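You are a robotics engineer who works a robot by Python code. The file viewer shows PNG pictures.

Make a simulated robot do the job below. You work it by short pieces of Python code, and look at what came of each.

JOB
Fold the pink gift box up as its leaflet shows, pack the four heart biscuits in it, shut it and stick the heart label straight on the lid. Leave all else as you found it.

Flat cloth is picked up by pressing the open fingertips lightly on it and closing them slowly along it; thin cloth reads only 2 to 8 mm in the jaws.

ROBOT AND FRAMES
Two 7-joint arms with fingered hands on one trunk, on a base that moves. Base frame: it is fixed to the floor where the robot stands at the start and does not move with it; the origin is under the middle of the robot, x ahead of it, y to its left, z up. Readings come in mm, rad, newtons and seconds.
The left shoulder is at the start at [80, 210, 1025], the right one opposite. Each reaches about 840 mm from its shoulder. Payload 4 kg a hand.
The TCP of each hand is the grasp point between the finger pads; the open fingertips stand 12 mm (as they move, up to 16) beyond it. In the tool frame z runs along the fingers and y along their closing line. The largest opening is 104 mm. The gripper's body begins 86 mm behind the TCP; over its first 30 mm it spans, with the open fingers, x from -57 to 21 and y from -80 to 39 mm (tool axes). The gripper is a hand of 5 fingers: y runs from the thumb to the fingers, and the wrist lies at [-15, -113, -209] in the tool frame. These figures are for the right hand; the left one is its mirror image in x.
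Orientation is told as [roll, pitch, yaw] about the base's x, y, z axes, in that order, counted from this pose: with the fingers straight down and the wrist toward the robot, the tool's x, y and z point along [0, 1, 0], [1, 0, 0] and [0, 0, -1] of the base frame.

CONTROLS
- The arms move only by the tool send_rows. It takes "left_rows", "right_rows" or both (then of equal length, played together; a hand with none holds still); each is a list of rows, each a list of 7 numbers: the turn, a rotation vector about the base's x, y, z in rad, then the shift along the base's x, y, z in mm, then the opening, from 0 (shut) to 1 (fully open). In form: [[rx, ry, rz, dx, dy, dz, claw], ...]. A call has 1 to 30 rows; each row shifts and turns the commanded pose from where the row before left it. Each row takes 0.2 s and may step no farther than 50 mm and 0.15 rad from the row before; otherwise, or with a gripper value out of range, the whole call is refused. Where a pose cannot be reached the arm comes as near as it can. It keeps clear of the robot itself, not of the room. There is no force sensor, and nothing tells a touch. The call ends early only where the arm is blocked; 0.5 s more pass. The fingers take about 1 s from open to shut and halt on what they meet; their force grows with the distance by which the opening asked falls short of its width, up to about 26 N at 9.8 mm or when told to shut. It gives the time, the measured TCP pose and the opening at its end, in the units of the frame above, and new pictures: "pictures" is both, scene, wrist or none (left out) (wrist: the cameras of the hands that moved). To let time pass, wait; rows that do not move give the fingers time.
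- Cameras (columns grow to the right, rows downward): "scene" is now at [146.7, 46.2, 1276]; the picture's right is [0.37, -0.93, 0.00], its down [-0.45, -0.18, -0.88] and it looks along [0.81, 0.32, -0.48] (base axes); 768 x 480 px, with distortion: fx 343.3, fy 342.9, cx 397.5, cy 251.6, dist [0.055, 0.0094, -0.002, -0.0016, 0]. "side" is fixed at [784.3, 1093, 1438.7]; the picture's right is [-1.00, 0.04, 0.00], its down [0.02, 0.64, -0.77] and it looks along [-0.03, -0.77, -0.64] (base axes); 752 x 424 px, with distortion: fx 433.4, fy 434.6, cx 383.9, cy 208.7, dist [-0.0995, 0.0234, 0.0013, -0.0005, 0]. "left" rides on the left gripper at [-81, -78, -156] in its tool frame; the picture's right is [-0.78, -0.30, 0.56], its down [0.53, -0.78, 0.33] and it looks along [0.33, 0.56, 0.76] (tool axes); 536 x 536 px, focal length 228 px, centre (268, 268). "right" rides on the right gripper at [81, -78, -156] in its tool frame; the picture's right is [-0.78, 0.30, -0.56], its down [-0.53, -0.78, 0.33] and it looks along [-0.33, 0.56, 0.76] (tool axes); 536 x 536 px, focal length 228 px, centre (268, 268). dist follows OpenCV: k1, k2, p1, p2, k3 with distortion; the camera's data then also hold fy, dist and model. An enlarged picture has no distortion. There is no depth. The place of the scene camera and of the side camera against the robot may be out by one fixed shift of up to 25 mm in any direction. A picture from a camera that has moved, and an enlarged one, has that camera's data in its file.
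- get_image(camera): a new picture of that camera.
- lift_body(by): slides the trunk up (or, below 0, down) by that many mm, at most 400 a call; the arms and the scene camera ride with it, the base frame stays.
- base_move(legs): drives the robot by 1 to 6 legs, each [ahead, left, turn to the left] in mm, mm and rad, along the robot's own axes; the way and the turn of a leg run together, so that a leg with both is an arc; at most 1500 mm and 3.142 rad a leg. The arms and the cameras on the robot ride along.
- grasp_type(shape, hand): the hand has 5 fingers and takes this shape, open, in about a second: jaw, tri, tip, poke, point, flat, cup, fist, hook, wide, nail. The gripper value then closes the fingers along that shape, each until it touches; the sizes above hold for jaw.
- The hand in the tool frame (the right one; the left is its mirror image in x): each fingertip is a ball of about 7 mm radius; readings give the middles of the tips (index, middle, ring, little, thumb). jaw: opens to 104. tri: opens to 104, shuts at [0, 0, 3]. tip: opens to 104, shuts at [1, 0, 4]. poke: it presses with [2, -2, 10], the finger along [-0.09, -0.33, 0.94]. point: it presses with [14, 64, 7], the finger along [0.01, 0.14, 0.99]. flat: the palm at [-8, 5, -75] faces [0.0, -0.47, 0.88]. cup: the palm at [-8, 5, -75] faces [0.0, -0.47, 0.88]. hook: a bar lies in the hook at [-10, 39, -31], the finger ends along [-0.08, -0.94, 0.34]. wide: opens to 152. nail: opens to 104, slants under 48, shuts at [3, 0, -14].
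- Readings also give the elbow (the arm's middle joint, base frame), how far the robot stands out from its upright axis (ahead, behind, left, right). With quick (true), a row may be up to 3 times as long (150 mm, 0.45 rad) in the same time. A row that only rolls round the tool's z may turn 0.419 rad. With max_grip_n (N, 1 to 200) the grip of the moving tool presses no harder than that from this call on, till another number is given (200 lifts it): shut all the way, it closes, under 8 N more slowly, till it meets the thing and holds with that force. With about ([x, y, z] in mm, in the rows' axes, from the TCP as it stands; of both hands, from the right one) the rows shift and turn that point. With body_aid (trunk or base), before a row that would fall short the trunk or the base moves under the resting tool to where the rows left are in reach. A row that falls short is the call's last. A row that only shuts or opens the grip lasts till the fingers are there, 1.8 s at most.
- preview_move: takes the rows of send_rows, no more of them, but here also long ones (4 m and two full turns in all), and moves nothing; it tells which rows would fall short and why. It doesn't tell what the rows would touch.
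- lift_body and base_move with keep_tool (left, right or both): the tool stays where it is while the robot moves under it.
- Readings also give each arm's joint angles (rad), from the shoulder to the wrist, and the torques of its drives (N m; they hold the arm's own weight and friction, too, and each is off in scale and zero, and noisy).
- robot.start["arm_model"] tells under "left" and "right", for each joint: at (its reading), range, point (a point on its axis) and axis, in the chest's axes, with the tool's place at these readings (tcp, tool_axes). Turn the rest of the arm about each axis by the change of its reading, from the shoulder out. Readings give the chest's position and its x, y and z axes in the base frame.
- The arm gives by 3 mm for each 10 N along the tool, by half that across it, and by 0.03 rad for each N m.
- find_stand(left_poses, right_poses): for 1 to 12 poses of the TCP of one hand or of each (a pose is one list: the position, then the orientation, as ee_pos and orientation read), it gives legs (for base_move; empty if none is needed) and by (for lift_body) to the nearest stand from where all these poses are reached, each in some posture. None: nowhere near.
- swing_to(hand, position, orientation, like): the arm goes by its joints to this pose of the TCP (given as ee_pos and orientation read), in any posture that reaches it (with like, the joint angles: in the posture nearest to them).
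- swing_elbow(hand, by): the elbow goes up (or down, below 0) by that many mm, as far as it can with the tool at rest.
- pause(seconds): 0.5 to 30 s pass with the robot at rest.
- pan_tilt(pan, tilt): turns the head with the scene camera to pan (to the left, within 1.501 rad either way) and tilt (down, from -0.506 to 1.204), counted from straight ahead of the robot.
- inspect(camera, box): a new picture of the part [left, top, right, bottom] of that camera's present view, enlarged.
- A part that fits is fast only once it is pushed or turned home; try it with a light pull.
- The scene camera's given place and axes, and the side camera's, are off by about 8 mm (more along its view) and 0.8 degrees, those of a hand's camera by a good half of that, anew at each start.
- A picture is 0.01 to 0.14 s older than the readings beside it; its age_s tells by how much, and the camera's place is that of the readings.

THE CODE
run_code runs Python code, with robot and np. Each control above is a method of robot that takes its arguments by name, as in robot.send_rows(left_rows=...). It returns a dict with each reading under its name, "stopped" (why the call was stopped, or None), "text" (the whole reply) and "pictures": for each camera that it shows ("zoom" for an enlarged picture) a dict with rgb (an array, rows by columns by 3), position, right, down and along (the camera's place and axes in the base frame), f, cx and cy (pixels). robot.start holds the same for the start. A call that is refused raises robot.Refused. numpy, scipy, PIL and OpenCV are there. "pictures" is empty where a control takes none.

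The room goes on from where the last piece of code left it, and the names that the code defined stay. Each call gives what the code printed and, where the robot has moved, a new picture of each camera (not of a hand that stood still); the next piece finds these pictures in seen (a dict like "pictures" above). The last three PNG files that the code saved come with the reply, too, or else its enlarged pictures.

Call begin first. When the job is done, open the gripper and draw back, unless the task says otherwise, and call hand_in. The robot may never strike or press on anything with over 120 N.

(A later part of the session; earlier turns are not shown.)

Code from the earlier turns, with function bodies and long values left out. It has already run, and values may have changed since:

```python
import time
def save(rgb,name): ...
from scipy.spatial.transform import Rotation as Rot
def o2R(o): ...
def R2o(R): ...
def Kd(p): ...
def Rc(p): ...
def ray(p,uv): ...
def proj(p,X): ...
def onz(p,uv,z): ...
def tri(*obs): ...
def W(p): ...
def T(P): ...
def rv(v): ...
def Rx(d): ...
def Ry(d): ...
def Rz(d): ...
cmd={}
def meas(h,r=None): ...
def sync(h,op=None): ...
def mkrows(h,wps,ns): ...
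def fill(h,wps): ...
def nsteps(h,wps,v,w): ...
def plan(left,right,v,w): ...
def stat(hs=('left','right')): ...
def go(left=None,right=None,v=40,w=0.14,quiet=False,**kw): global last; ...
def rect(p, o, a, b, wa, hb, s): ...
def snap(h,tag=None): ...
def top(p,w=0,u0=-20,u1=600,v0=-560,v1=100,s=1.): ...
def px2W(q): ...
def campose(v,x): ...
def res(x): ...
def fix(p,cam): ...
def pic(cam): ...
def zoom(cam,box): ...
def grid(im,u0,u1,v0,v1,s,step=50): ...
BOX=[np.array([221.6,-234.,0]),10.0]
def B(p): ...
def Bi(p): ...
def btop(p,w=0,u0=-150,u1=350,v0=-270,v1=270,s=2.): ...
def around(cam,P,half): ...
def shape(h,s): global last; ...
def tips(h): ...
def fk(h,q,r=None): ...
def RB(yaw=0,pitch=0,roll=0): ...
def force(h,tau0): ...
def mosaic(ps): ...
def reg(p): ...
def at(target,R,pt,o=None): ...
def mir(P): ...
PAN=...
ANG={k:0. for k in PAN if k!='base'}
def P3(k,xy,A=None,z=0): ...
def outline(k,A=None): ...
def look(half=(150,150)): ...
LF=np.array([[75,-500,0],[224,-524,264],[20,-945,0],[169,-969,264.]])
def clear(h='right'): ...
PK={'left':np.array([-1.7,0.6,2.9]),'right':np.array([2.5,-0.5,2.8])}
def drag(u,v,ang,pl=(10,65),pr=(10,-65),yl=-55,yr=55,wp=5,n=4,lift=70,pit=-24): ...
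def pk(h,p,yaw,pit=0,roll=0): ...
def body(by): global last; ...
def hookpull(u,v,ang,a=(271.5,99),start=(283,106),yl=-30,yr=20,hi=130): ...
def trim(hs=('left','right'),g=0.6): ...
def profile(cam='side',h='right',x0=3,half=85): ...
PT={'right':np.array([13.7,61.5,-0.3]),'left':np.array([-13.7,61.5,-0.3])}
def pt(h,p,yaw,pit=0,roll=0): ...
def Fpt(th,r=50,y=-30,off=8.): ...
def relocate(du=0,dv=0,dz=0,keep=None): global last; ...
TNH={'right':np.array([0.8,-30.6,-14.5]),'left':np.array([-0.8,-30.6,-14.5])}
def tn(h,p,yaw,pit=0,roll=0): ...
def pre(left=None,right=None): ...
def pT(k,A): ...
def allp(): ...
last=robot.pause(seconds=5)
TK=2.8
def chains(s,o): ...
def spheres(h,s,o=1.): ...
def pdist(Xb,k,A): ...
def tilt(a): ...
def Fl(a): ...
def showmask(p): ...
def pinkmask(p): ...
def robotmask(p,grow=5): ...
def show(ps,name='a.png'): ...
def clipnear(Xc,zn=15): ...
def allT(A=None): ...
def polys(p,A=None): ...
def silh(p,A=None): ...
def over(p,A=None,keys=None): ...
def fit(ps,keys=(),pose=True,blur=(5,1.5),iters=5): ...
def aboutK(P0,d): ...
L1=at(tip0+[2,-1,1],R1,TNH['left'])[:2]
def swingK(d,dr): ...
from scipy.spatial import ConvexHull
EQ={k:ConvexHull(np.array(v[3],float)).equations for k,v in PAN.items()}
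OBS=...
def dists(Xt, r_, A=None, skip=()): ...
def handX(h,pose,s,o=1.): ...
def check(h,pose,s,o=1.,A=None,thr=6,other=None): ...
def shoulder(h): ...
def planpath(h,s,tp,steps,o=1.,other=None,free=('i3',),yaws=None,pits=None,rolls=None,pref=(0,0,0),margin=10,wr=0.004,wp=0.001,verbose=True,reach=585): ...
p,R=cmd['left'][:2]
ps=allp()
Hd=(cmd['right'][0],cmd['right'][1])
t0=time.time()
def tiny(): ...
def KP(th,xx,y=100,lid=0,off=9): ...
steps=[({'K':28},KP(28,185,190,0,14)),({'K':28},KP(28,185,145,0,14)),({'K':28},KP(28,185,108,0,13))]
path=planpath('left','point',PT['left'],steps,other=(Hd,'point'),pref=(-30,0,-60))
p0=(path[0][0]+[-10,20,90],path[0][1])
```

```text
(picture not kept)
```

```python
Hd=pt('right',[-12,68,-2],25,-10)[:2]
for (A,p),w_ in zip(steps,path): print(check('left',w_,'point',A=A,other=(Hd,'point')),'|',check('right',Hd,'point',A={'K':A['K']+3,'lid':8},thr=12))
go(right=[pt('right',[24,21,13],10,0),pt('right',[-12,68,14],25,-10),Hd],v=12); print(Bi(tips('right')[0]))
go(left=[p0,path[0]]); trim(['left'])
go(left=path[1:3],v=12)
ps=allp(); fit(ps,['K'],blur=(3,1.5),iters=3); show(ps)
```

```text
| i3-base:-7 i2-base:0 t2-base:3 t2-F:4 t3-F:6 i3-table:-7 i2-table:3 t2-table:6
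 | i3-base:-7 i2-base:0 t2-base:3 t2-F:4 t3-F:6 i3-table:-7 i2-table:3 t2-table:6
l1-eKL:5 i1-fL:0 i2-fL:2 i3-fL:5 | i3-base:-7 i2-base:0 t2-base:3 t2-F:4 t3-F:6 i3-table:-7 i2-table:3 t2-table:6
i3-lid:2 i1-fL:1 i3-fL:1 i2-fL:3 | i3-base:-7 i2-base:0 t2-base:3 t2-F:4 t3-F:6 i3-table:-7 i2-table:3 t2-table:6
i3-lid:2 i3-fL:1 t3-fL:3 i1-fL:4 | i3-base:-7 i2-base:0 t2-base:3 t2-F:4 t3-F:6 i3-table:-7 i2-table:3 t2-table:6
i3-lid:2 i3-fL:1 i1-fL:3 i2-fL:4 | i3-base:-7 i2-base:0 t2-base:3 t2-F:4 t3-F:6 i3-table:-7 i2-table:3 t2-table:6
i3-lid:2 l1-eKL:6 i3-fL:1 t3-fL:3 i2-fL:4 | i3-base:-7 i2-base:0 t2-base:3 t2-F:4 t3-F:6 i3-table:-7 i2-table:3 t2-table:6
i3-lid:2 r1-eKL:3 l1-eKL:4 i3-fL:1 t3-fL:3 i2-fL:4 | i3-base:-7 i2-base:0 t2-base:3 t2-F:4 t3-F:6 i3-table:-7 i2-table:3 t2-table:6
i3-lid:2 i3-fL:1 t3-fL:3 i1-fL:4 | i3-base:-7 i2-base:0 t2-base:3 t2-F:4 t3-F:6 i3-table:-7 i2-table:3 t2-table:6
right pos [  29.2 -109.9   -8.6] err [-2.1  0.9  4.4] rot err [ 1.2 -1.   0.2] gap 0.0 q [0.38, 0.94, -1.96, 1.57, 0.01, -0.93, 1.44] elb [-128.2 -479.2  259.2]
[-11.3  70.8   6.7]
left pos [208.2  54.   48.6] err [-0.1 -1.1 -0.1] rot err [ 0.  -0.2 -0.3] gap 0.0 q [0.69, 1.05, -1.47, 0.52, 2.35, -0.96, -0.22] elb [-158.1  233.7  277. ]
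left pos [216.4 -31.2  77.9] err [-0.3  2.6 -1.2] rot err [ 0.1 -0.  -0.2] gap 96.0 q [0.6, 0.99, -1.44, 0.58, 2.43, -0.95, 0.47] elb [-152.8  208.   256.8]
BOX [  91.8 -141.5] -0.31 {'K': 29.0} cost 198
at 282 s; pictures: scene, right, left, side, a.png
```

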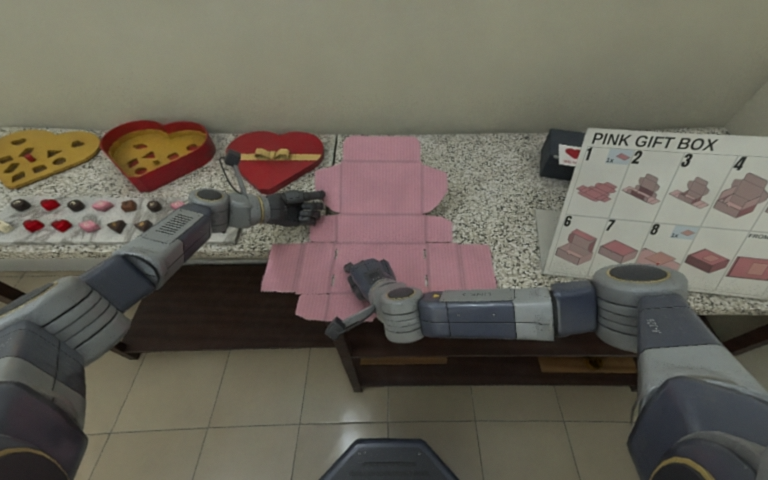

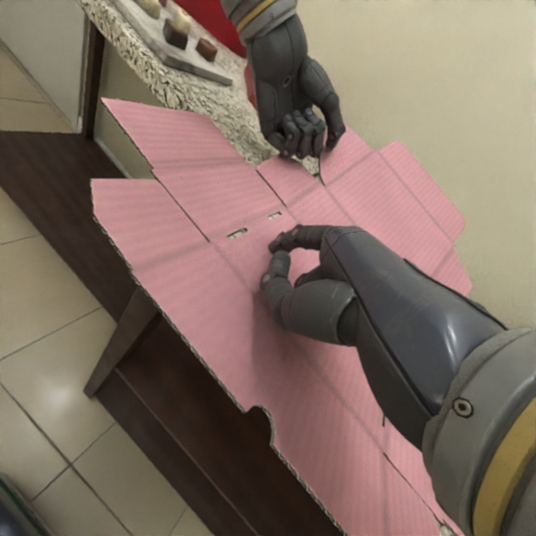

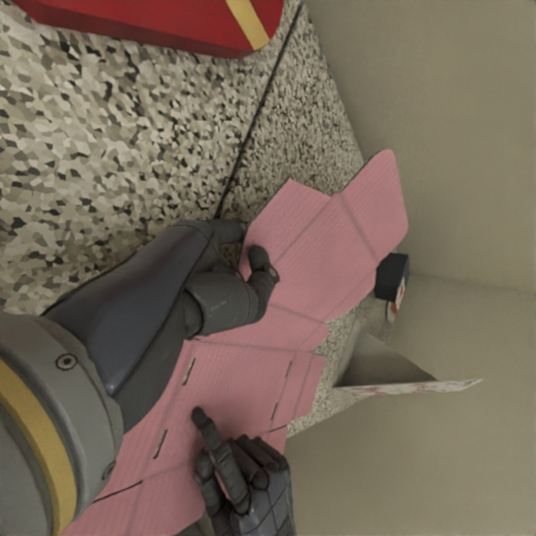

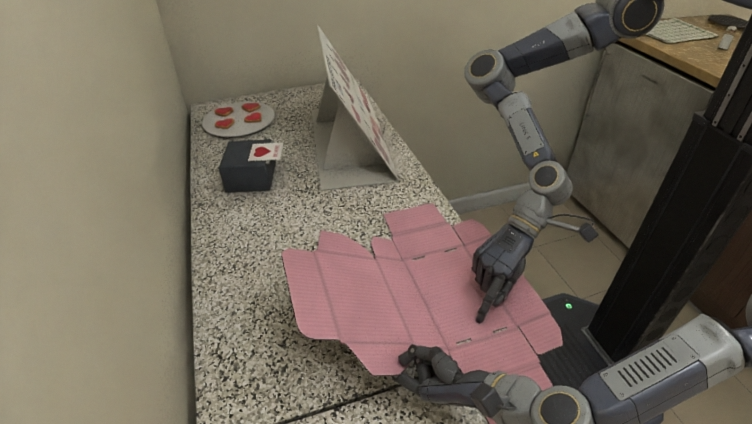

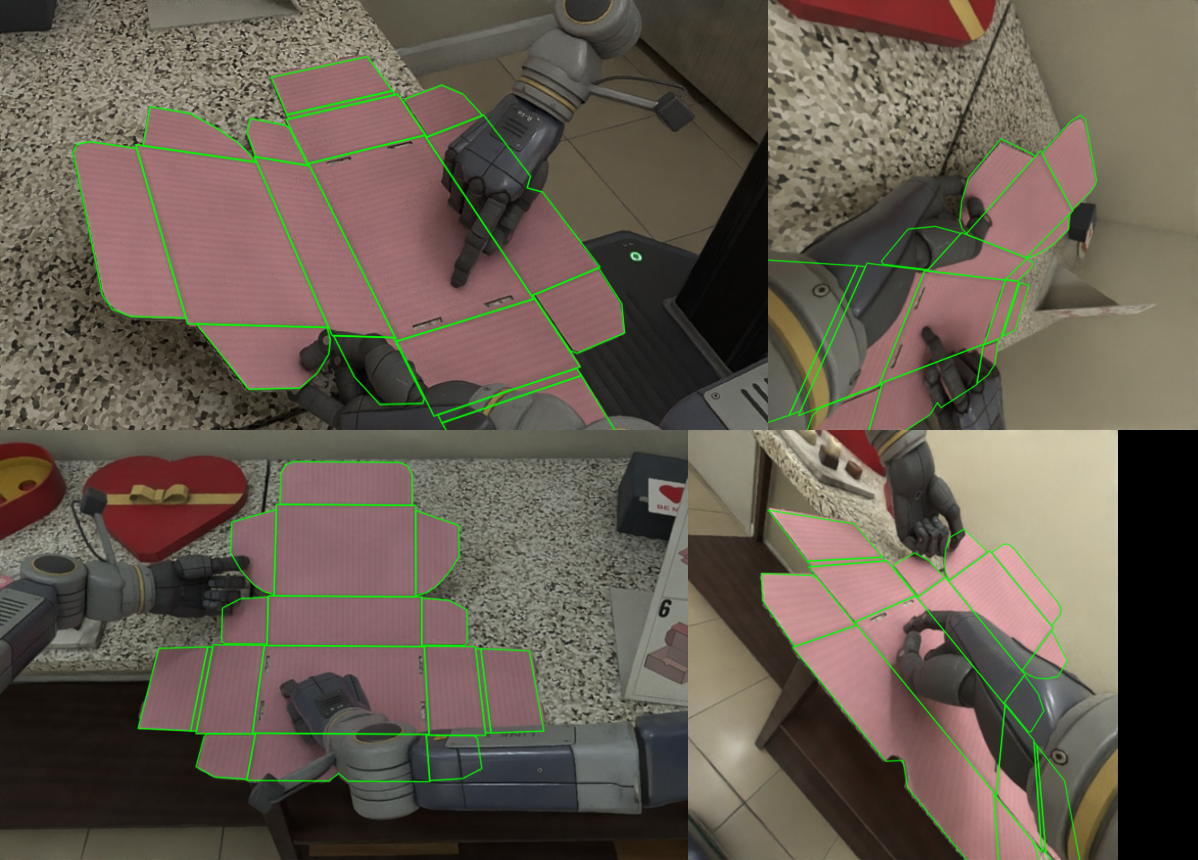

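```python
go(left=path[3:6],v=8,w=0.07); print(Bi(tips('left')[0]),Bi(tips('right')[0]))
ANG.update(K=58,lid=4); fit(look((190,200)),['K','lid','fL','bry','bz'],blur=(5,2),iters=3)
go(left=path[6:],v=8,w=0.07); print(Bi(tips('left')[0]),Bi(tips('right')[0]))
ANG.update(K=98,lid=4); ps=allp(); fit(ps,['K','lid','fL','bry','bz'],blur=(8,2)); show(ps)
```

```text
left pos [155.3 -18.1  87. ] err [ 0.2  1.7 -0.6] rot err [ 0.  -0.1  0.1] gap 0.0 q [0.7, 0.95, -1.33, 0.66, 2.31, -1.16, -0.18] elb [-175.4  219.8  246.8]
[124.4 103.4  84. ] [-9.3 71.8  7.5]
BOX [  91.7 -142. ] -0.22 {'K': 58.2, 'lid': 2.6, 'fL': 10.7, 'bry': -0.1, 'bz': -0.4} cost 81
left pos [ 93.5 -18.8  66.1] err [-1.3 -0.7  1.1] rot err [-0.3  0.   0.2] gap 96.0 q [1.08, 0.64, -1.33, 1.09, 2.1, -1.01, -0.69] elb [-282.2  214.7  182.7]
[ 54.4 102.5  94.3] [-9.3 72.4  7.5]
BOX [  91.7 -141.9] -0.18 {'K': 100.2, 'lid': 5.0, 'fL': 12.6, 'bry': 0.4, 'bz': 0.0} cost 196
at 288 s; pictures: scene, left, side, a.png
```

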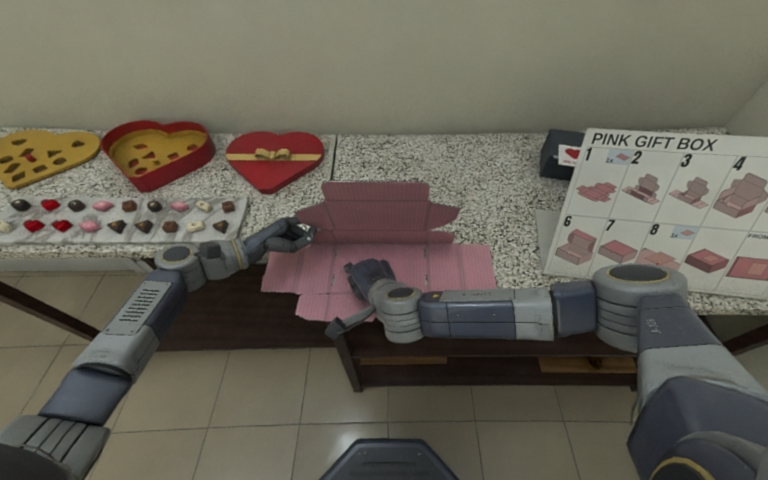

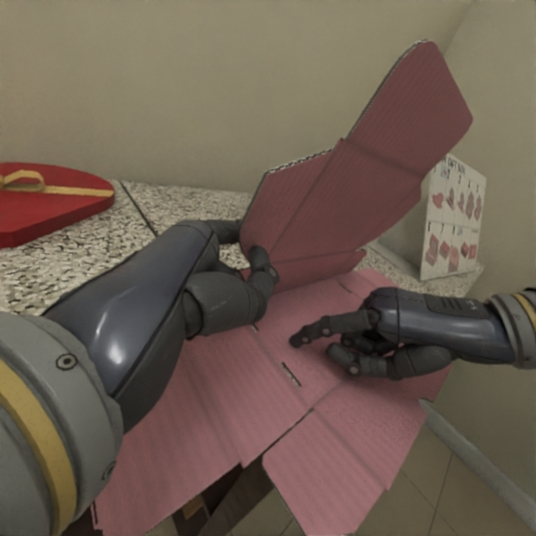

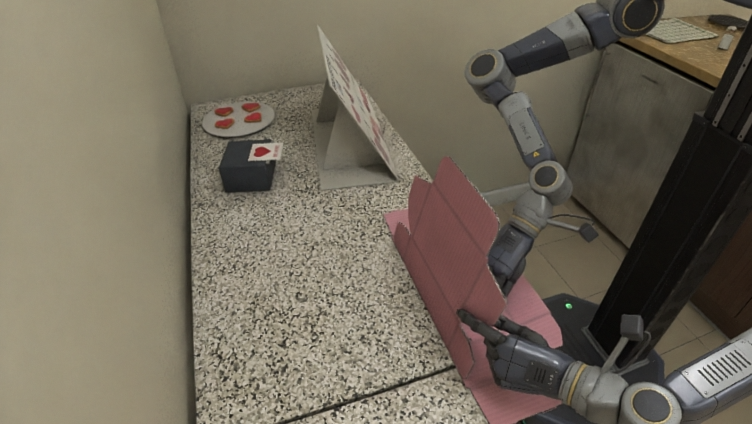

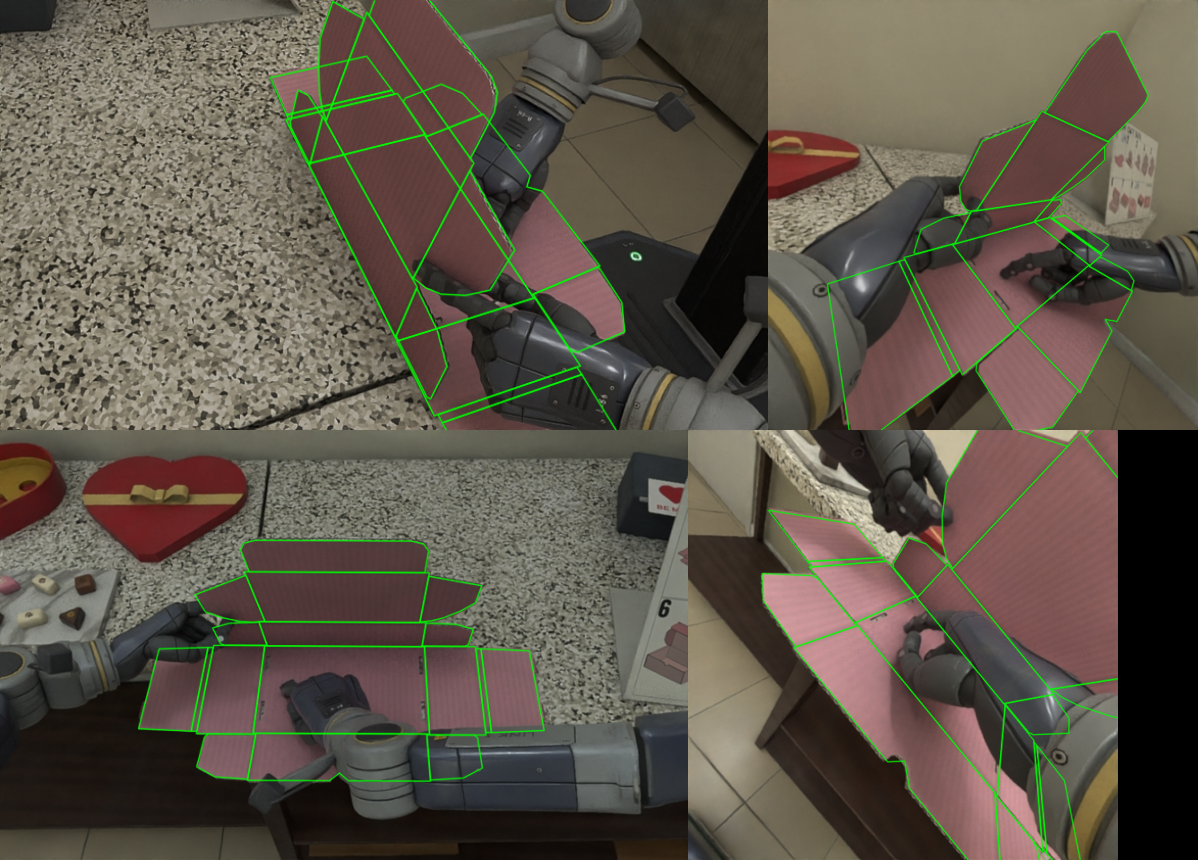

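```python
ANG.update(bz=0,bry=0)
for K_ in (115,122,130,138): print(K_,check('right',Hd,'point',A={'K':K_,'lid':6},thr=14))
Hd2=pt('right',[-50,62,-2],22,-14)[:2]
for K_ in (130,140,150): print(K_,check('right',Hd2,'point',A={'K':K_,'lid':6},thr=10))
steps=[({'K':th,'lid':5,'fL':12},KP(th,xx,100,5)) for th,xx in ((102,158),(112,156),(122,154),(132,152),(142,150),(152,150))]
path2=planpath('left','point',PT['left'],steps,other=(Hd2,'point'),pref=(-15,-15,-60),yaws=np.arange(-90,1,10),pits=np.arange(-50,21,10),rolls=np.arange(-80,21,10))
pre(left=path2); tiny()
```

```text
115 i3-base:-7 i2-base:0 t2-base:3 t2-F:4 t3-F:6 t1-F:13 i3-table:-7 i2-table:3 t2-table:6
122 i3-base:-7 i2-base:0 t2-base:3 t2-F:4 t3-F:6 t1-F:13 i3-table:-7 i2-table:3 t2-table:6
130 i3-base:-7 i2-base:0 t2-base:3 t2-F:4 t3-F:6 t1-F:13 i3-table:-7 i2-table:3 t2-table:6
138 i3-base:-7 i2-base:0 t2-base:3 t2-F:4 t3-F:6 t1-F:13 palm-lid:-4 l0-lid:-2 r0-lid:-0 wrist-tuck:-18 cuff-tuck:-9 i3-table:-7 i2-table:3 t2-table:6
130 i3-base:-7 i2-base:-0 t2-F:-8 t3-F:-6 t1-F:-2 i3-table:-7 t2-table:2 i2-table:3
140 i3-base:-7 i2-base:-0 t2-F:-8 t3-F:-6 t1-F:-2 i3-table:-7 t2-table:2 i2-table:3
150 i3-base:-7 i2-base:-0 t2-F:-8 t3-F:-6 t1-F:-2 palm-lid:-9 l0-lid:-6 r0-lid:-4 cuff-tuck:-17 palm-tuck:-5 wrist-tuck:-2 i3-table:-7 t2-table:2 i2-table:3
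{'K': 102, 'lid': 5, 'fL': 12} [ 55. 100.  93.] [-60.  20. -30.] i3-lid:1 i3-fL:1
{'K': 112, 'lid': 5, 'fL': 12} [ 40. 100.  87.] [-60.  10. -40.] i3-lid:1 i3-fL:1
{'K': 122, 'lid': 5, 'fL': 12} [ 27. 100.  80.] [-50.  10. -50.] i3-lid:1 i3-fL:1
{'K': 132, 'lid': 5, 'fL': 12} [ 15. 100.  70.] [-40.  10. -50.] i3-lid:1 i3-fL:1
{'K': 142, 'lid': 5, 'fL': 12} [  6. 100.  59.] [-40.   0. -50.] i3-lid:1 i3-fL:1
{'K': 152, 'lid': 5, 'fL': 12} [ -3. 100.  48.] [-40.   0. -50.] i3-lid:1 i3-fL:1
['every row is in reach']
at 288 s; pictures: scene, side, t.png
```

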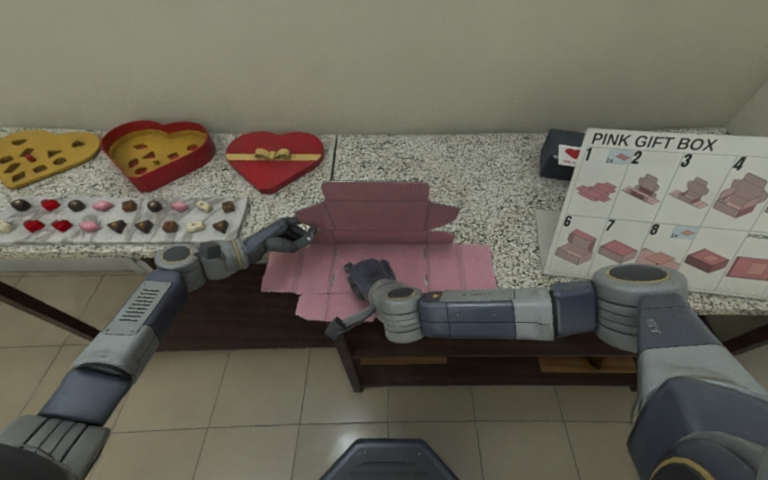

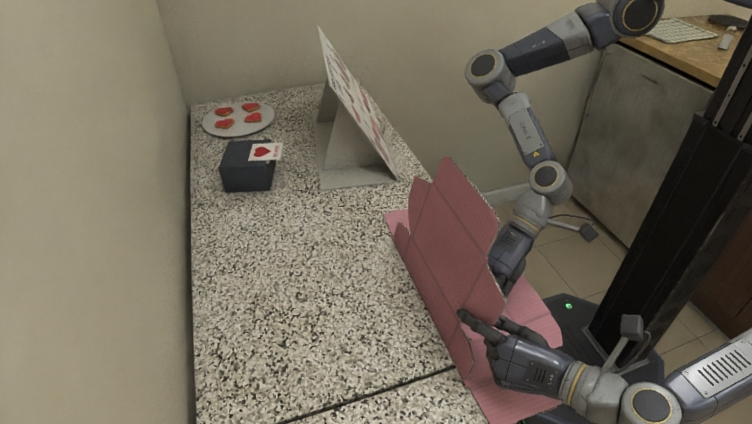

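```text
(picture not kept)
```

```python
P_=[pt('left',KP(th,xx,101,5),-15,p_,r_) for th,xx,p_,r_ in ((110,157,-20,-58),(120,156,-25,-55),(130,155,-30,-52))]
for w_,th in zip(P_,(108,118,128)): print(check('left',w_,'point',A={'K':th,'lid':5,'fL':12},other=(Hd,'point')))
pre(left=P_)
go(left=P_,v=8,w=0.07); print(Bi(tips('left')[0]),Bi(tips('right')[0]))
ANG.update(K=128); fit(look((190,200))+[pic('left')],['K','lid','fL'],blur=(5,2),iters=3)
last=robot.pause(seconds=3)
go(left=P_[:2][::-1]+path[:5:-1],v=12,w=0.1)
ANG.update(K=76,lid=0); ps=allp(); fit(ps,['K','lid','fL'],blur=(8,2),iters=4); show(ps)
```

```text
i3-lid:-1 i3-fL:-2 i2-fL:3 t3-fL:3
i3-lid:-1 i3-fL:-2 t3-fL:1 i2-fL:3
i3-lid:-1 i3-fL:-2 t3-fL:0 i2-fL:3
['every row is in reach']
left pos [ 62.4 -17.9  34.5] err [-1.2  2.7  0.7] rot err [-0.3 -0.1  0.3] gap 0.2 q [1.32, 0.42, -1.37, 1.16, 2.04, -1.03, -1.09] elb [-336.9  168.2  149.7]
[ 15.2 104.3  74.6] [-10.6  71.1   8. ]
BOX [  92.5 -141.9] 0.28 {'K': 126.5, 'lid': 4.1, 'fL': 11.3} cost 1253
left pos [130.9 -18.   80.8] err [-1.4  2.1  2. ] rot err [ 0.1  0.  -0. ] gap 0.0 q [0.79, 0.81, -1.24, 0.74, 2.31, -1.16, -0.47] elb [-209.   213.4  213.9]
BOX [  91.6 -142.1] -0.18 {'K': 82.5, 'lid': -3.0, 'fL': 5.9} cost 220
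at 296 s; pictures: scene, left, side, a.png
```

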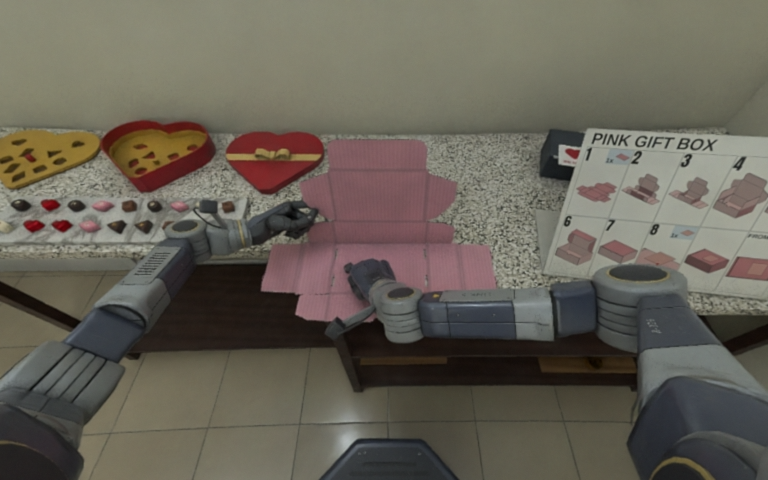

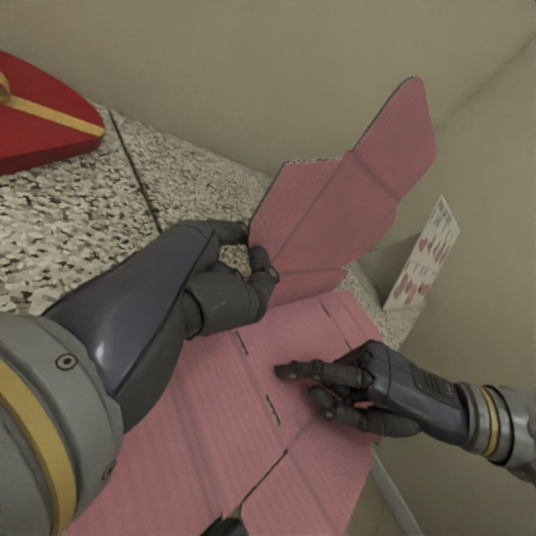

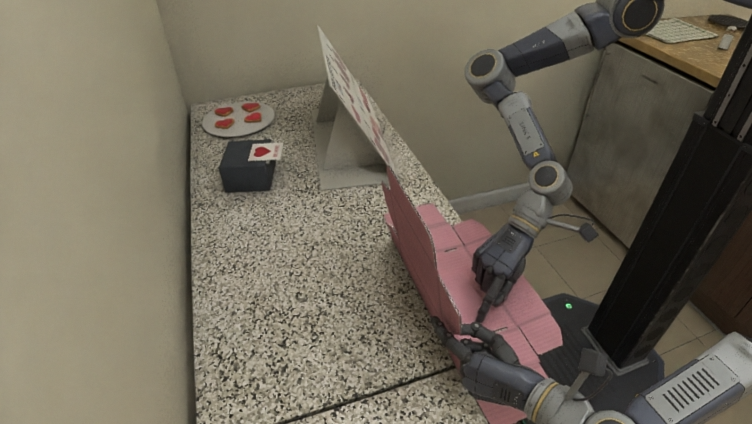

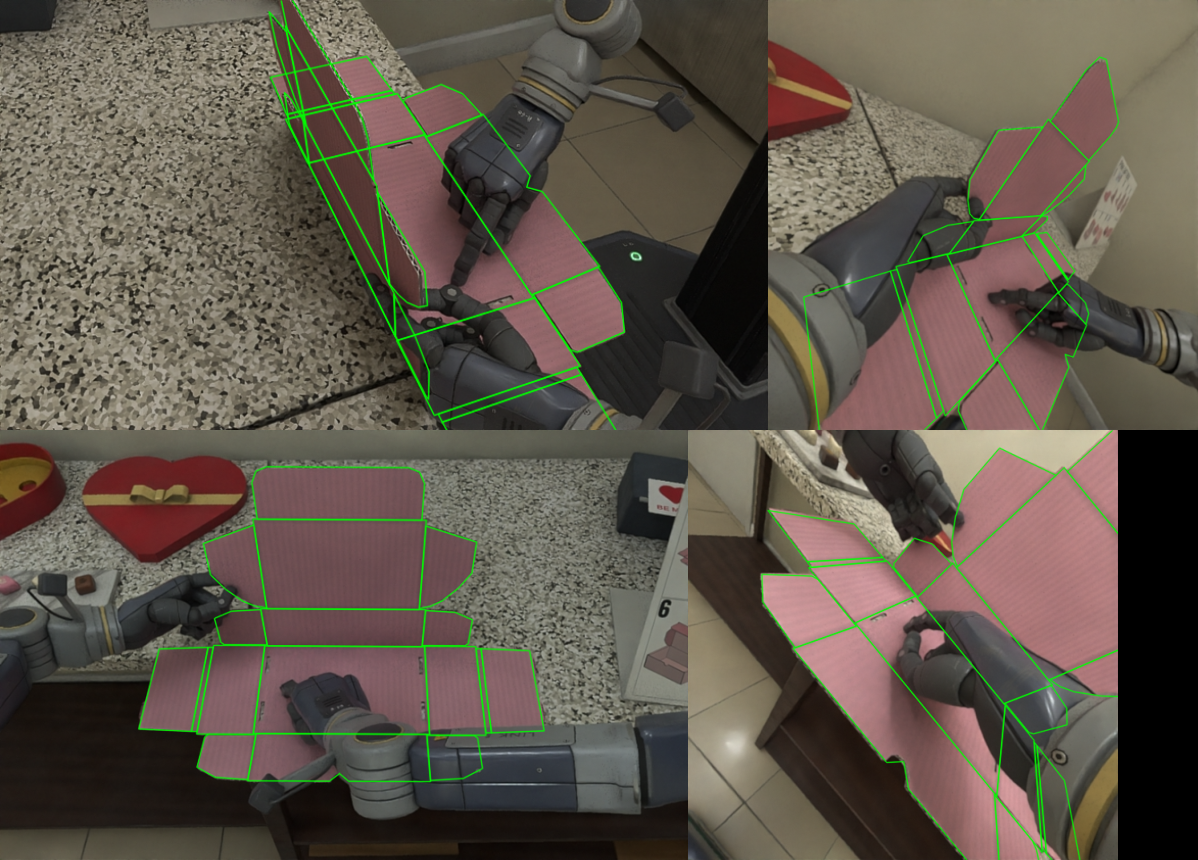

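```python
go(left=[pt('left',KP(82,160,104,0,12),-15,-8,-75),pt('left',KP(82,160,200,0,12),-15,-8,-75)],v=15,quiet=True)
ps=allp(); fit(ps,['K','lid','fL','F'],blur=(4,1.5),iters=4)
last=robot.pause(seconds=15)
ps=allp(); fit(ps,['K','lid','fL','F'],blur=(4,1.5),iters=4); tiny()
```

```text
BOX [  91.5 -141.4] -0.21 {'K': 83.9, 'lid': -1.9, 'fL': 4.5, 'F': 11.2} cost 264
BOX [  91.5 -141.4] -0.21 {'K': 83.9, 'lid': -1.9, 'fL': 4.5, 'F': 11.2} cost 284
at 313 s; pictures: scene, right, left, side, t.png
```

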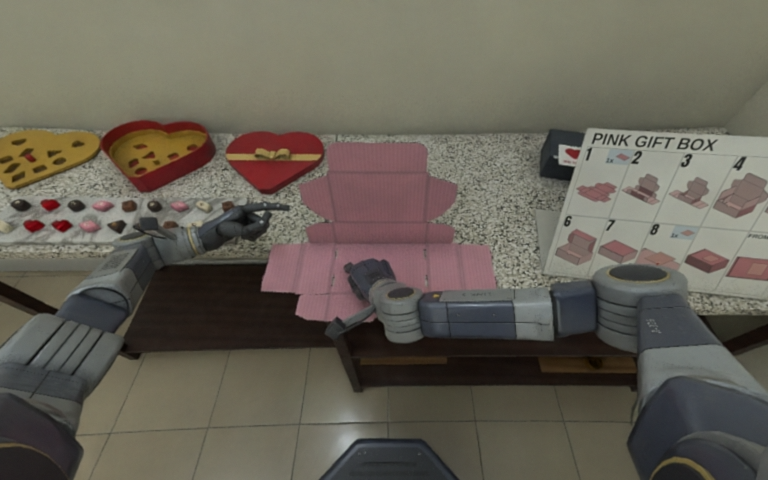

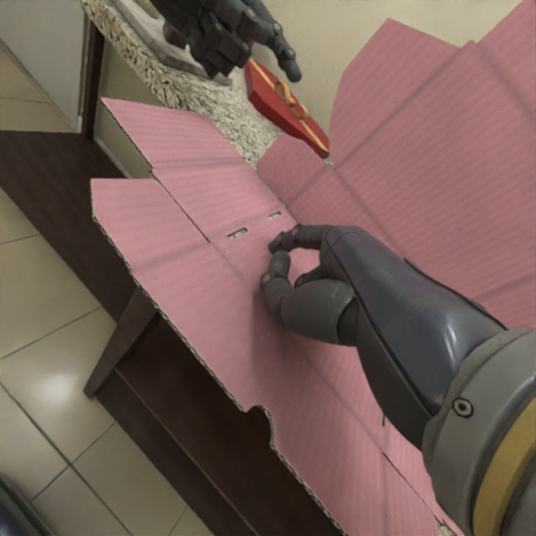

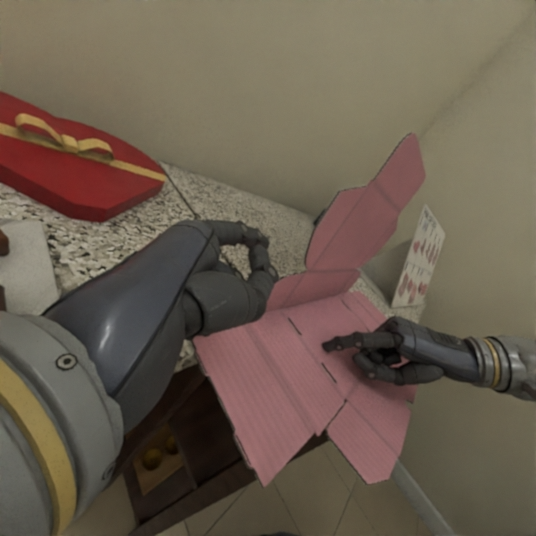

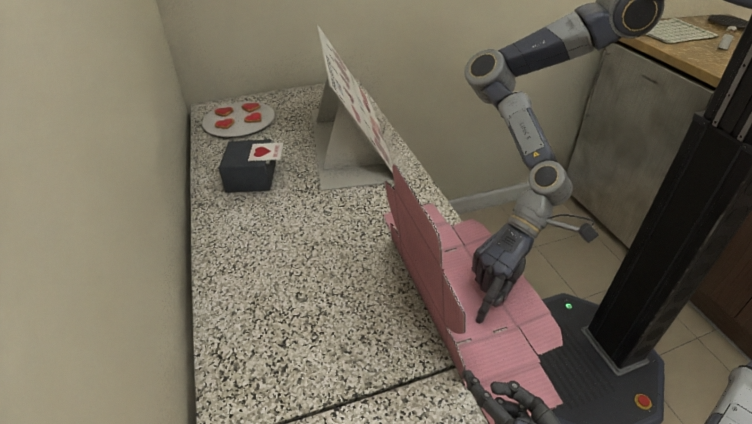

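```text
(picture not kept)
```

```python
Hd=pt('right',[-24,68,-1],25,-12)[:2]
print(check('right',Hd,'point',A={'K':134,'lid':6},thr=14))
go(right=[pt('right',[-12,68,13],25,-10),pt('right',[-24,68,14],25,-12),Hd],v=12,quiet=True)
P_=[pt('left',KP(th,xx,101,5),-15,p_,r_) for th,xx,p_,r_ in ((110,157,-20,-58),(120,156,-25,-55),(128,155,-29,-52),(135.5,155,-31,-48))]
print(check('left',P_[-1],'point',A={'K':133,'lid':5,'fL':12},other=(Hd,'point')))
go(left=[pt('left',KP(84,160,104,0,12),-15,-8,-75)],v=15,quiet=True)
go(left=path[-2:]+P_,v=8,w=0.07); print(Bi(tips('left')[0]),Bi(tips('right')[0]))
last=robot.pause(seconds=3)
go(left=P_[:3][::-1]+path[:6:-1]+[pt('left',KP(87,160,104,0,12),-15,-10,-75),pt('left',KP(87,160,200,0,12),-15,-10,-75)],v=12,w=0.1,quiet=True)
ANG.update(K=88); ps=allp(); fit(ps,['K','lid','fL','F'],blur=(4,1.5),iters=4); show(ps)
```

```text
i3-base:-7 i2-base:1 t3-base:5 t2-F:0 t3-F:2 t1-F:8 i3-table:-7 i2-table:4 t2-table:5
i3-lid:-2 i3-fL:-3 t3-fL:-0 i2-fL:3
left pos [ 54.9 -18.1  29.7] err [-2.4  1.3  1.5] rot err [-0.   0.1 -0.1] gap 96.1 q [1.44, 0.37, -1.44, 1.22, 1.95, -1.01, -1.1] elb [-349.   156.1  145.4]
[  7.6 102.3  71.9] [-22.8  70.1   5.4]
BOX [  94.  -139.4] -0.51 {'K': 95.2, 'lid': -1.4, 'fL': 4.6, 'F': 10.3} cost 238
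at 327 s; pictures: scene, right, left, side, a.png
```

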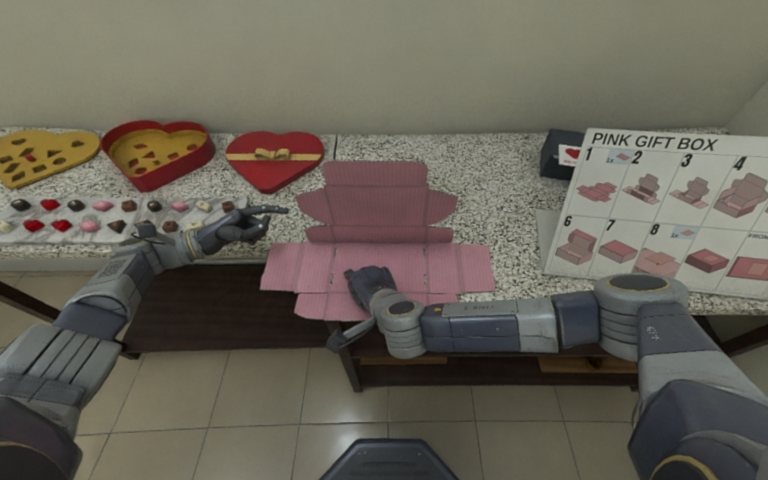

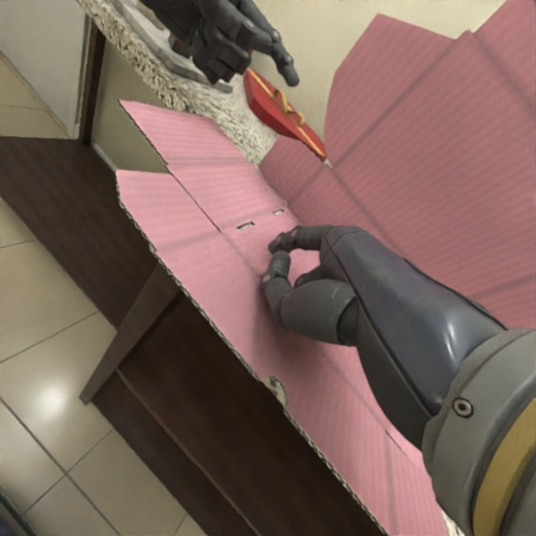

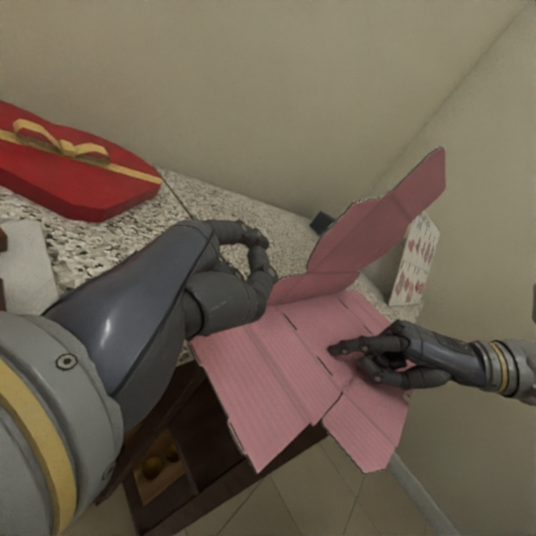

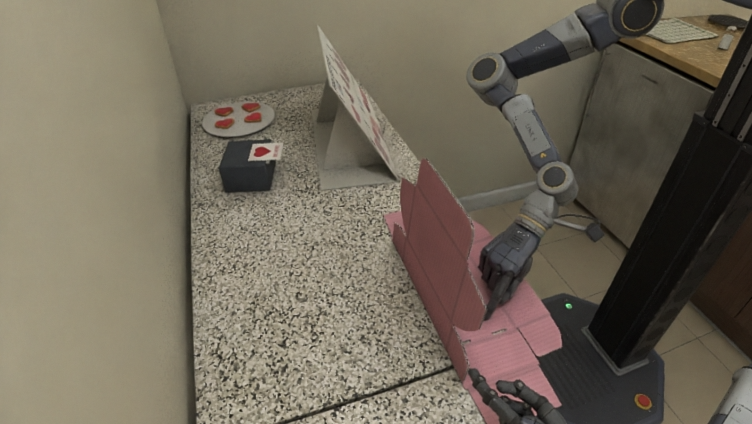

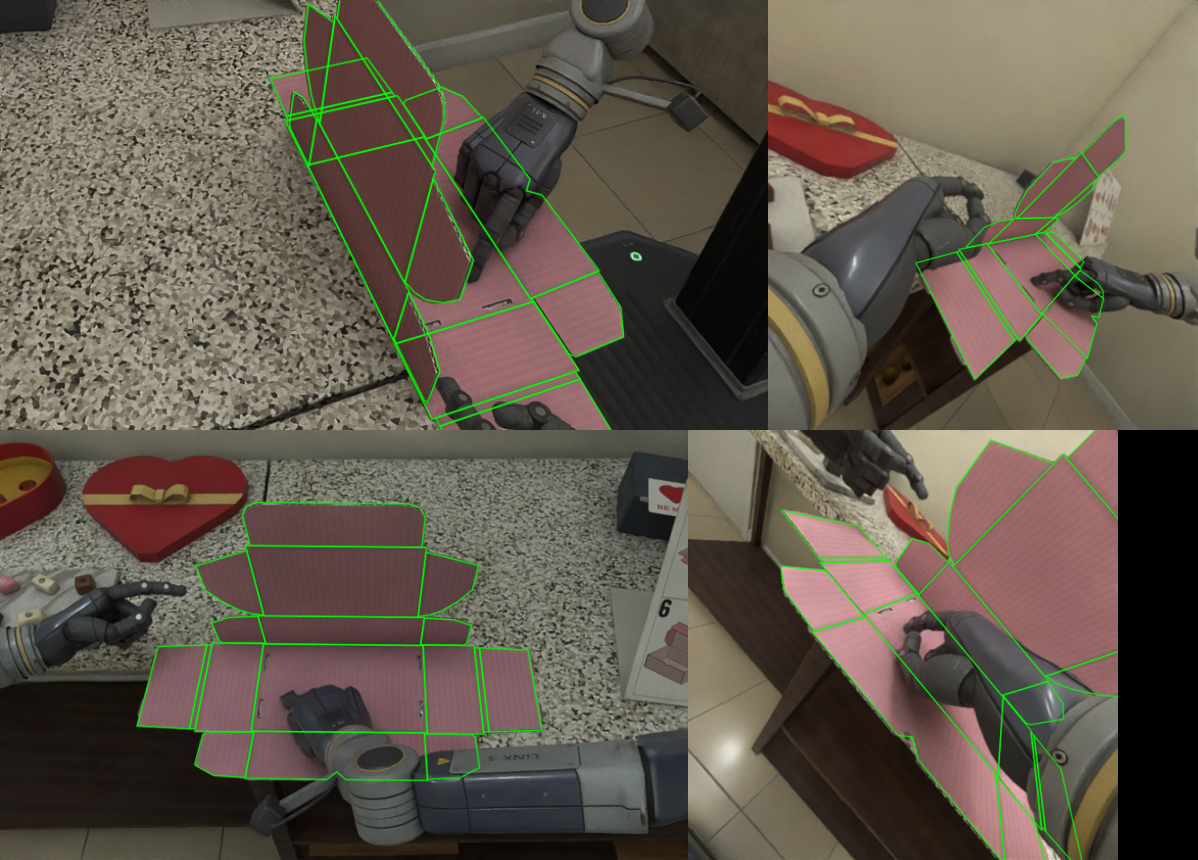

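```python
def LP(th,xx,y,lid=0,off=9): return P3('lid',(xx,y),{'K':th,'lid':lid},off)
steps=[({'K':95},LP(95,215,170,0,30)),({'K':95},LP(95,215,75,0,25)),({'K':95},LP(95,215,75,0,9))]+[({'K':th,'lid':l_},LP(th,215,75,l_)) for th,l_ in ((85,-4),(75,-8),(65,-11),(55,-14))]
path3=planpath('left','point',PT['left'],steps,other=(Hd,'point'),pref=(-50,-20,-20))
p,R=cmd['left'][:2]; w0=(p+[-30,40,70],R)
print(check('left',w0,'point',other=(Hd,'point')))
pre(left=[w0]+path3); tiny()
```

```text
{'K': 95} [ 24. 170. 146.] [-30. -30. -15.] 
{'K': 95} [ 29.  75. 147.] [-30. -30. -15.] 
{'K': 95} [ 45.  75. 148.] [-30. -45.   0.] i3-lid:3
{'K': 85, 'lid': -4} [ 77.  75. 150.] [-30. -45.   0.] i3-lid:1
{'K': 75, 'lid': -8} [108.  75. 144.] [-30. -30.   0.] i3-lid:1
{'K': 65, 'lid': -11} [135.  75. 133.] [-45. -30.   0.] i3-lid:1
{'K': 55, 'lid': -14} [160.  75. 116.] [-45. -30.   0.] i3-lid:1

['every row is in reach']
at 327 s; pictures: scene, side, t.png
```

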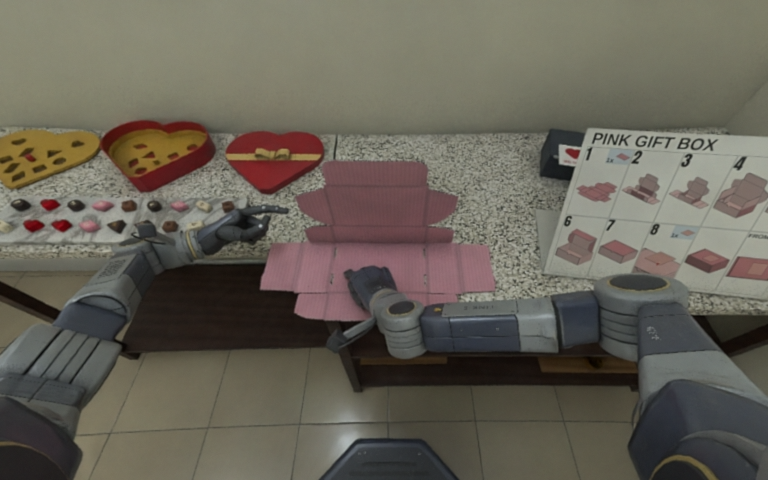

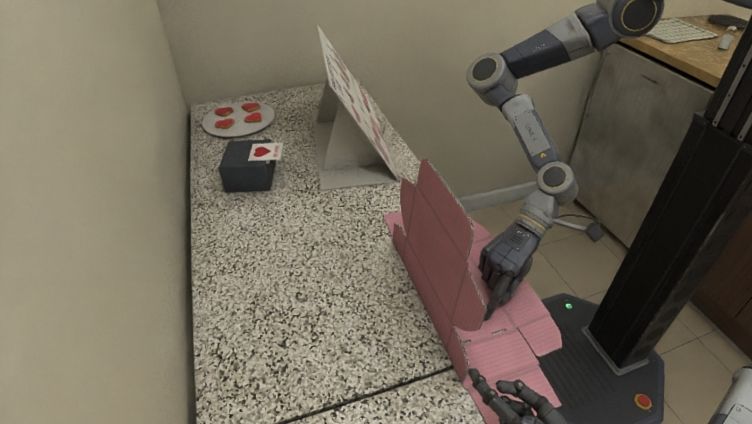

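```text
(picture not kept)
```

```python
go(left=[w0,path3[0]],quiet=True); trim(['left']); go(left=path3[1:5],v=12,w=0.1)
ANG.update(K=75,lid=-6); fit(look((190,200)),['K','lid'],blur=(6,2),iters=3)
go(left=path3[3:0:-1],v=15,quiet=True)
ANG.update(K=90,lid=-2); ps=allp(); fit(ps,['K','lid','fL'],blur=(4,1.5),iters=4); tiny()
```

```text
left pos [163.3 -26.9 113.6] err [-0.1 -0.2  0.3] rot err [-0.3  0.1 -0.4] gap 96.1 q [1.02, 0.6, -1.31, 1.58, 0.91, -0.58, -0.34] elb [-277.7  201.4  177.8]
BOX [  93.3 -140. ] -0.41 {'K': 72.0, 'lid': -2.7} cost 134
BOX [  93.6 -139.7] -0.49 {'K': 90.9, 'lid': -4.8, 'fL': 4.6} cost 304
at 337 s; pictures: scene, left, side, t.png
```

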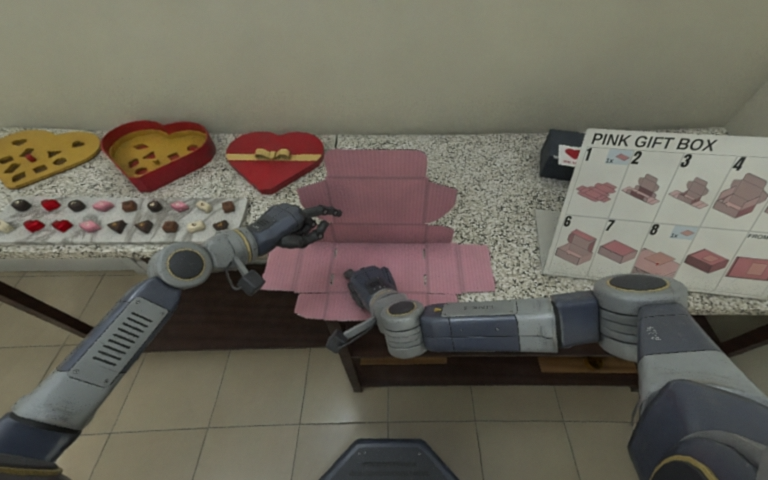

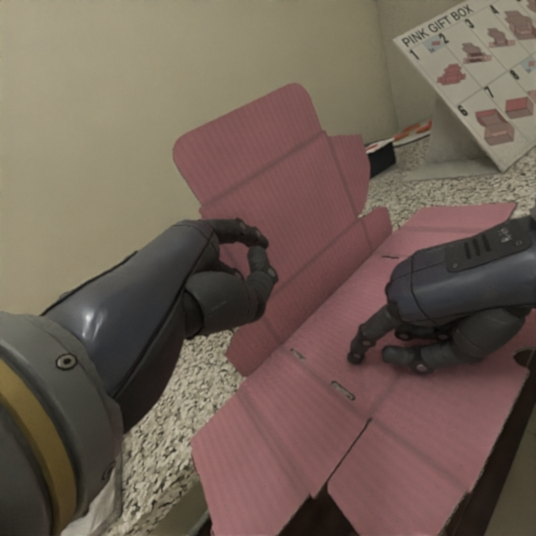

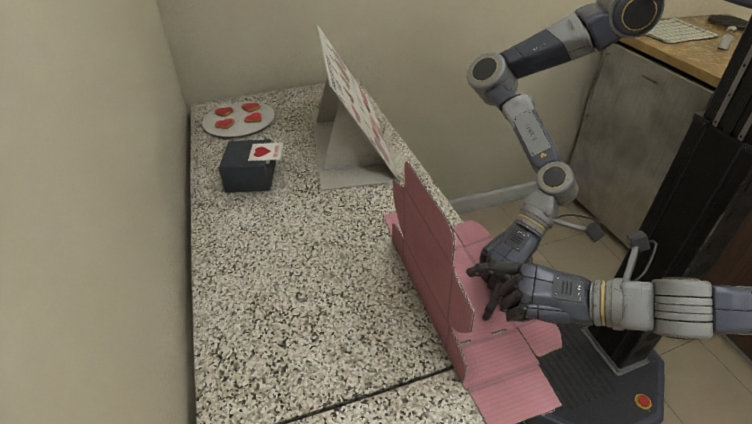

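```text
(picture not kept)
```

```python
go(left=path3[2:5]+[pt('left',LP(72,215,75,-9),-33,-30,0)],v=12,w=0.1,quiet=True)
go(left=path3[4:0:-1],v=15,quiet=True)
ps=allp(); fit(ps,['K','lid'],blur=(4,1.5),iters=4)
def bestpose(h,s,tp,p,As,o=1.,other=None,free=('i3','i2'),pref=(0,0,0),n=4,yaws=None,pits=None,rolls=None,cap=15,wp=0.002):
    sg=1 if h=='right' else -1
    yaws=yaws if yaws is not None else sg*np.arange(-30,136,10); pits=pits if pits is not None else np.arange(-50,41,10); rolls=rolls if rolls is not None else np.arange(-50,51,10)
    G=np.array([(a,b,c) for a in yaws for b in pits for c in rolls],float); Rs=np.array([RB(*g) for g in G])
    X,r_,nm=spheres(h,s,o); keep=np.array([n_ not in free for n_ in nm]); Xt=np.einsum('nij,kj->nki',Rs,X[keep]-tp)+B(p)
    d=np.min([v.min(-1) for A in As for v in dists(Xt,r_[keep],A).values()],axis=0)
    if other is not None:
        for oth in other:
            X2,r2,_=handX('left' if h=='right' else 'right',*oth); d=np.minimum(d,(np.linalg.norm(Xt[:,::3,None]-X2[None,None,::3],axis=-1)-r_[keep][::3,None]-r2[None,::3]).min((1,2))-10)
    pa=np.degrees(Rot.from_matrix(Rs@RB(*pref).T).magnitude()); sc_=np.minimum(d,cap)-wp*pa**2
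    for i in np.argsort(-sc_)[:n]: print(p,G[i],round(d[i],1))
for x_ in (0,10,20):
    bestpose('left','point',PT['left'],[x_,20,2],[{'F':a} for a in (60,90,115,135)],pref=(-80,5,0),n=2)
    bestpose('left','poke',PK['left'],[x_,20,2],[{'F':a} for a in (60,90,115,135)],pref=(-80,-10,0),n=2)
tiny()
```

```text
BOX [  94.3 -139.6] -0.58 {'K': 85.3, 'lid': -2.0} cost 345
[0, 20, 2] [-90.  10.   0.] 6.0
[0, 20, 2] [-90.  20.   0.] 6.3
[0, 20, 2] [-90.   0.   0.] 4.5
[0, 20, 2] [-90.  10.   0.] 4.8
[10, 20, 2] [-90.  20.  10.] 8.5
[10, 20, 2] [-90.  10.  10.] 8.0
[10, 20, 2] [-90.   0.   0.] 7.7
[10, 20, 2] [-100.  -20.   10.] 7.5
[20, 20, 2] [-80.  30.  20.] 11.1
[20, 20, 2] [-90.  20.  20.] 9.5
[20, 20, 2] [-100.    0.   10.] 12.4
[20, 20, 2] [-90. -10.  10.] 9.7
at 342 s; pictures: scene, side, t.png
```

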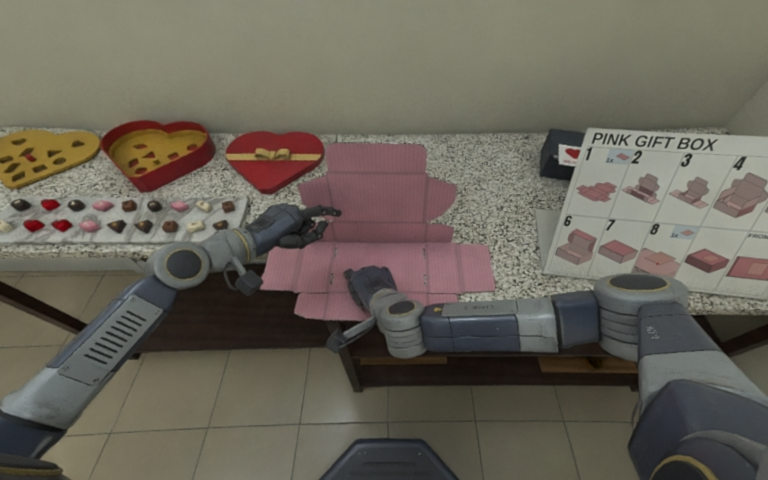

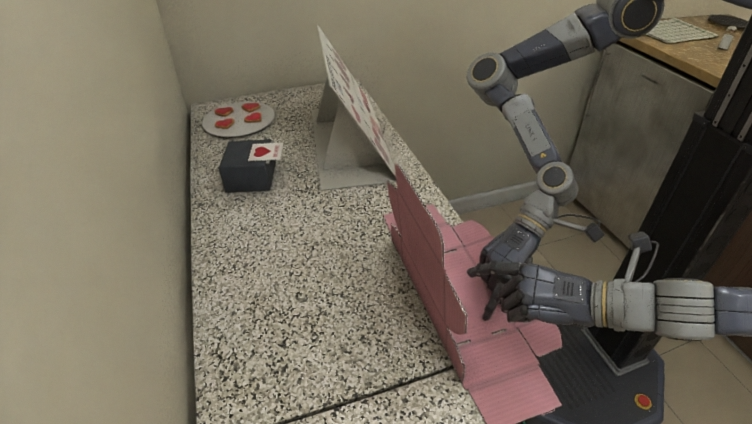

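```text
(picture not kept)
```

```python
go(right=[pt('right',[-24,68,20],25,-12),pt('right',[-80,0,70],15,-10),pt('right',[-130,-80,120],10,-5)],v=30,quiet=True); trim(['right'])
shape('right','nail'); go(right=[(None,None,0.44)],quiet=True)
Hl=pt('left',[2,18,-3],-90,6,0)[:2]
pre(left=[pt('left',[0,60,120],-80,0),pt('left',[2,18,40],-90,6),Hl])
ps=allp(); fit(ps,['K','lid','F'],blur=(4,1.5),iters=4)
def FP(th,r=54,y=-14,off=8.5): return P3('F',(-66.5-r,y),{'F':th},-off)
steps=[({'F':10},FP(-2,95)),({'F':10},FP(-2,55))]+[({'F':th},FP(th,55 if th<70 else 52)) for th in (15,30,45,60,75,90,105,118,130)]
pathF=planpath('right','nail',TNH['right'],steps,other=(Hl,'point'),free=('t3',),pref=(5,-25,0),yaws=np.arange(-20,41,10),pits=np.arange(-40,21,10),rolls=np.arange(-30,31,10),margin=6)
pre(right=[tn('right',[-165,-14,90],5,-15)]+pathF); tiny()
```

```text
['every row is in reach']
BOX [  93.9 -138.8] -0.58 {'K': 86.0, 'lid': -3.1, 'F': 10.0} cost 341
{'F': 10} [-161.  -14.  -10.] [  0. -40.   0.] 
{'F': 10} [-121.  -14.   -9.] [  0. -30.   0.] 
{'F': 15} [-122.  -14.    7.] [  0. -30.   0.] t3-F:-0 t2-F:5
{'F': 30} [-118.  -14.   22.] [  0. -30.   0.] t3-F:-0
{'F': 45} [-111.  -14.   34.] [  0. -30.   0.] t3-F:-0
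{'F': 60} [-101.  -14.   45.] [  0. -30.   0.] t3-F:-0
{'F': 75} [-88. -14.  49.] [  0. -30.   0.] t3-F:-0
{'F': 90} [-75. -14.  53.] [  0. -30.   0.] t3-F:-0
{'F': 105} [-61. -14.  54.] [  0. -30.   0.] t3-F:-0
{'F': 118} [-50. -14.  51.] [  0. -30.   0.] t3-F:-0
{'F': 130} [-40. -14.  47.] [  0. -30.   0.] t3-F:-0
['every row is in reach']
at 346 s; pictures: scene, right, side, t.png
```

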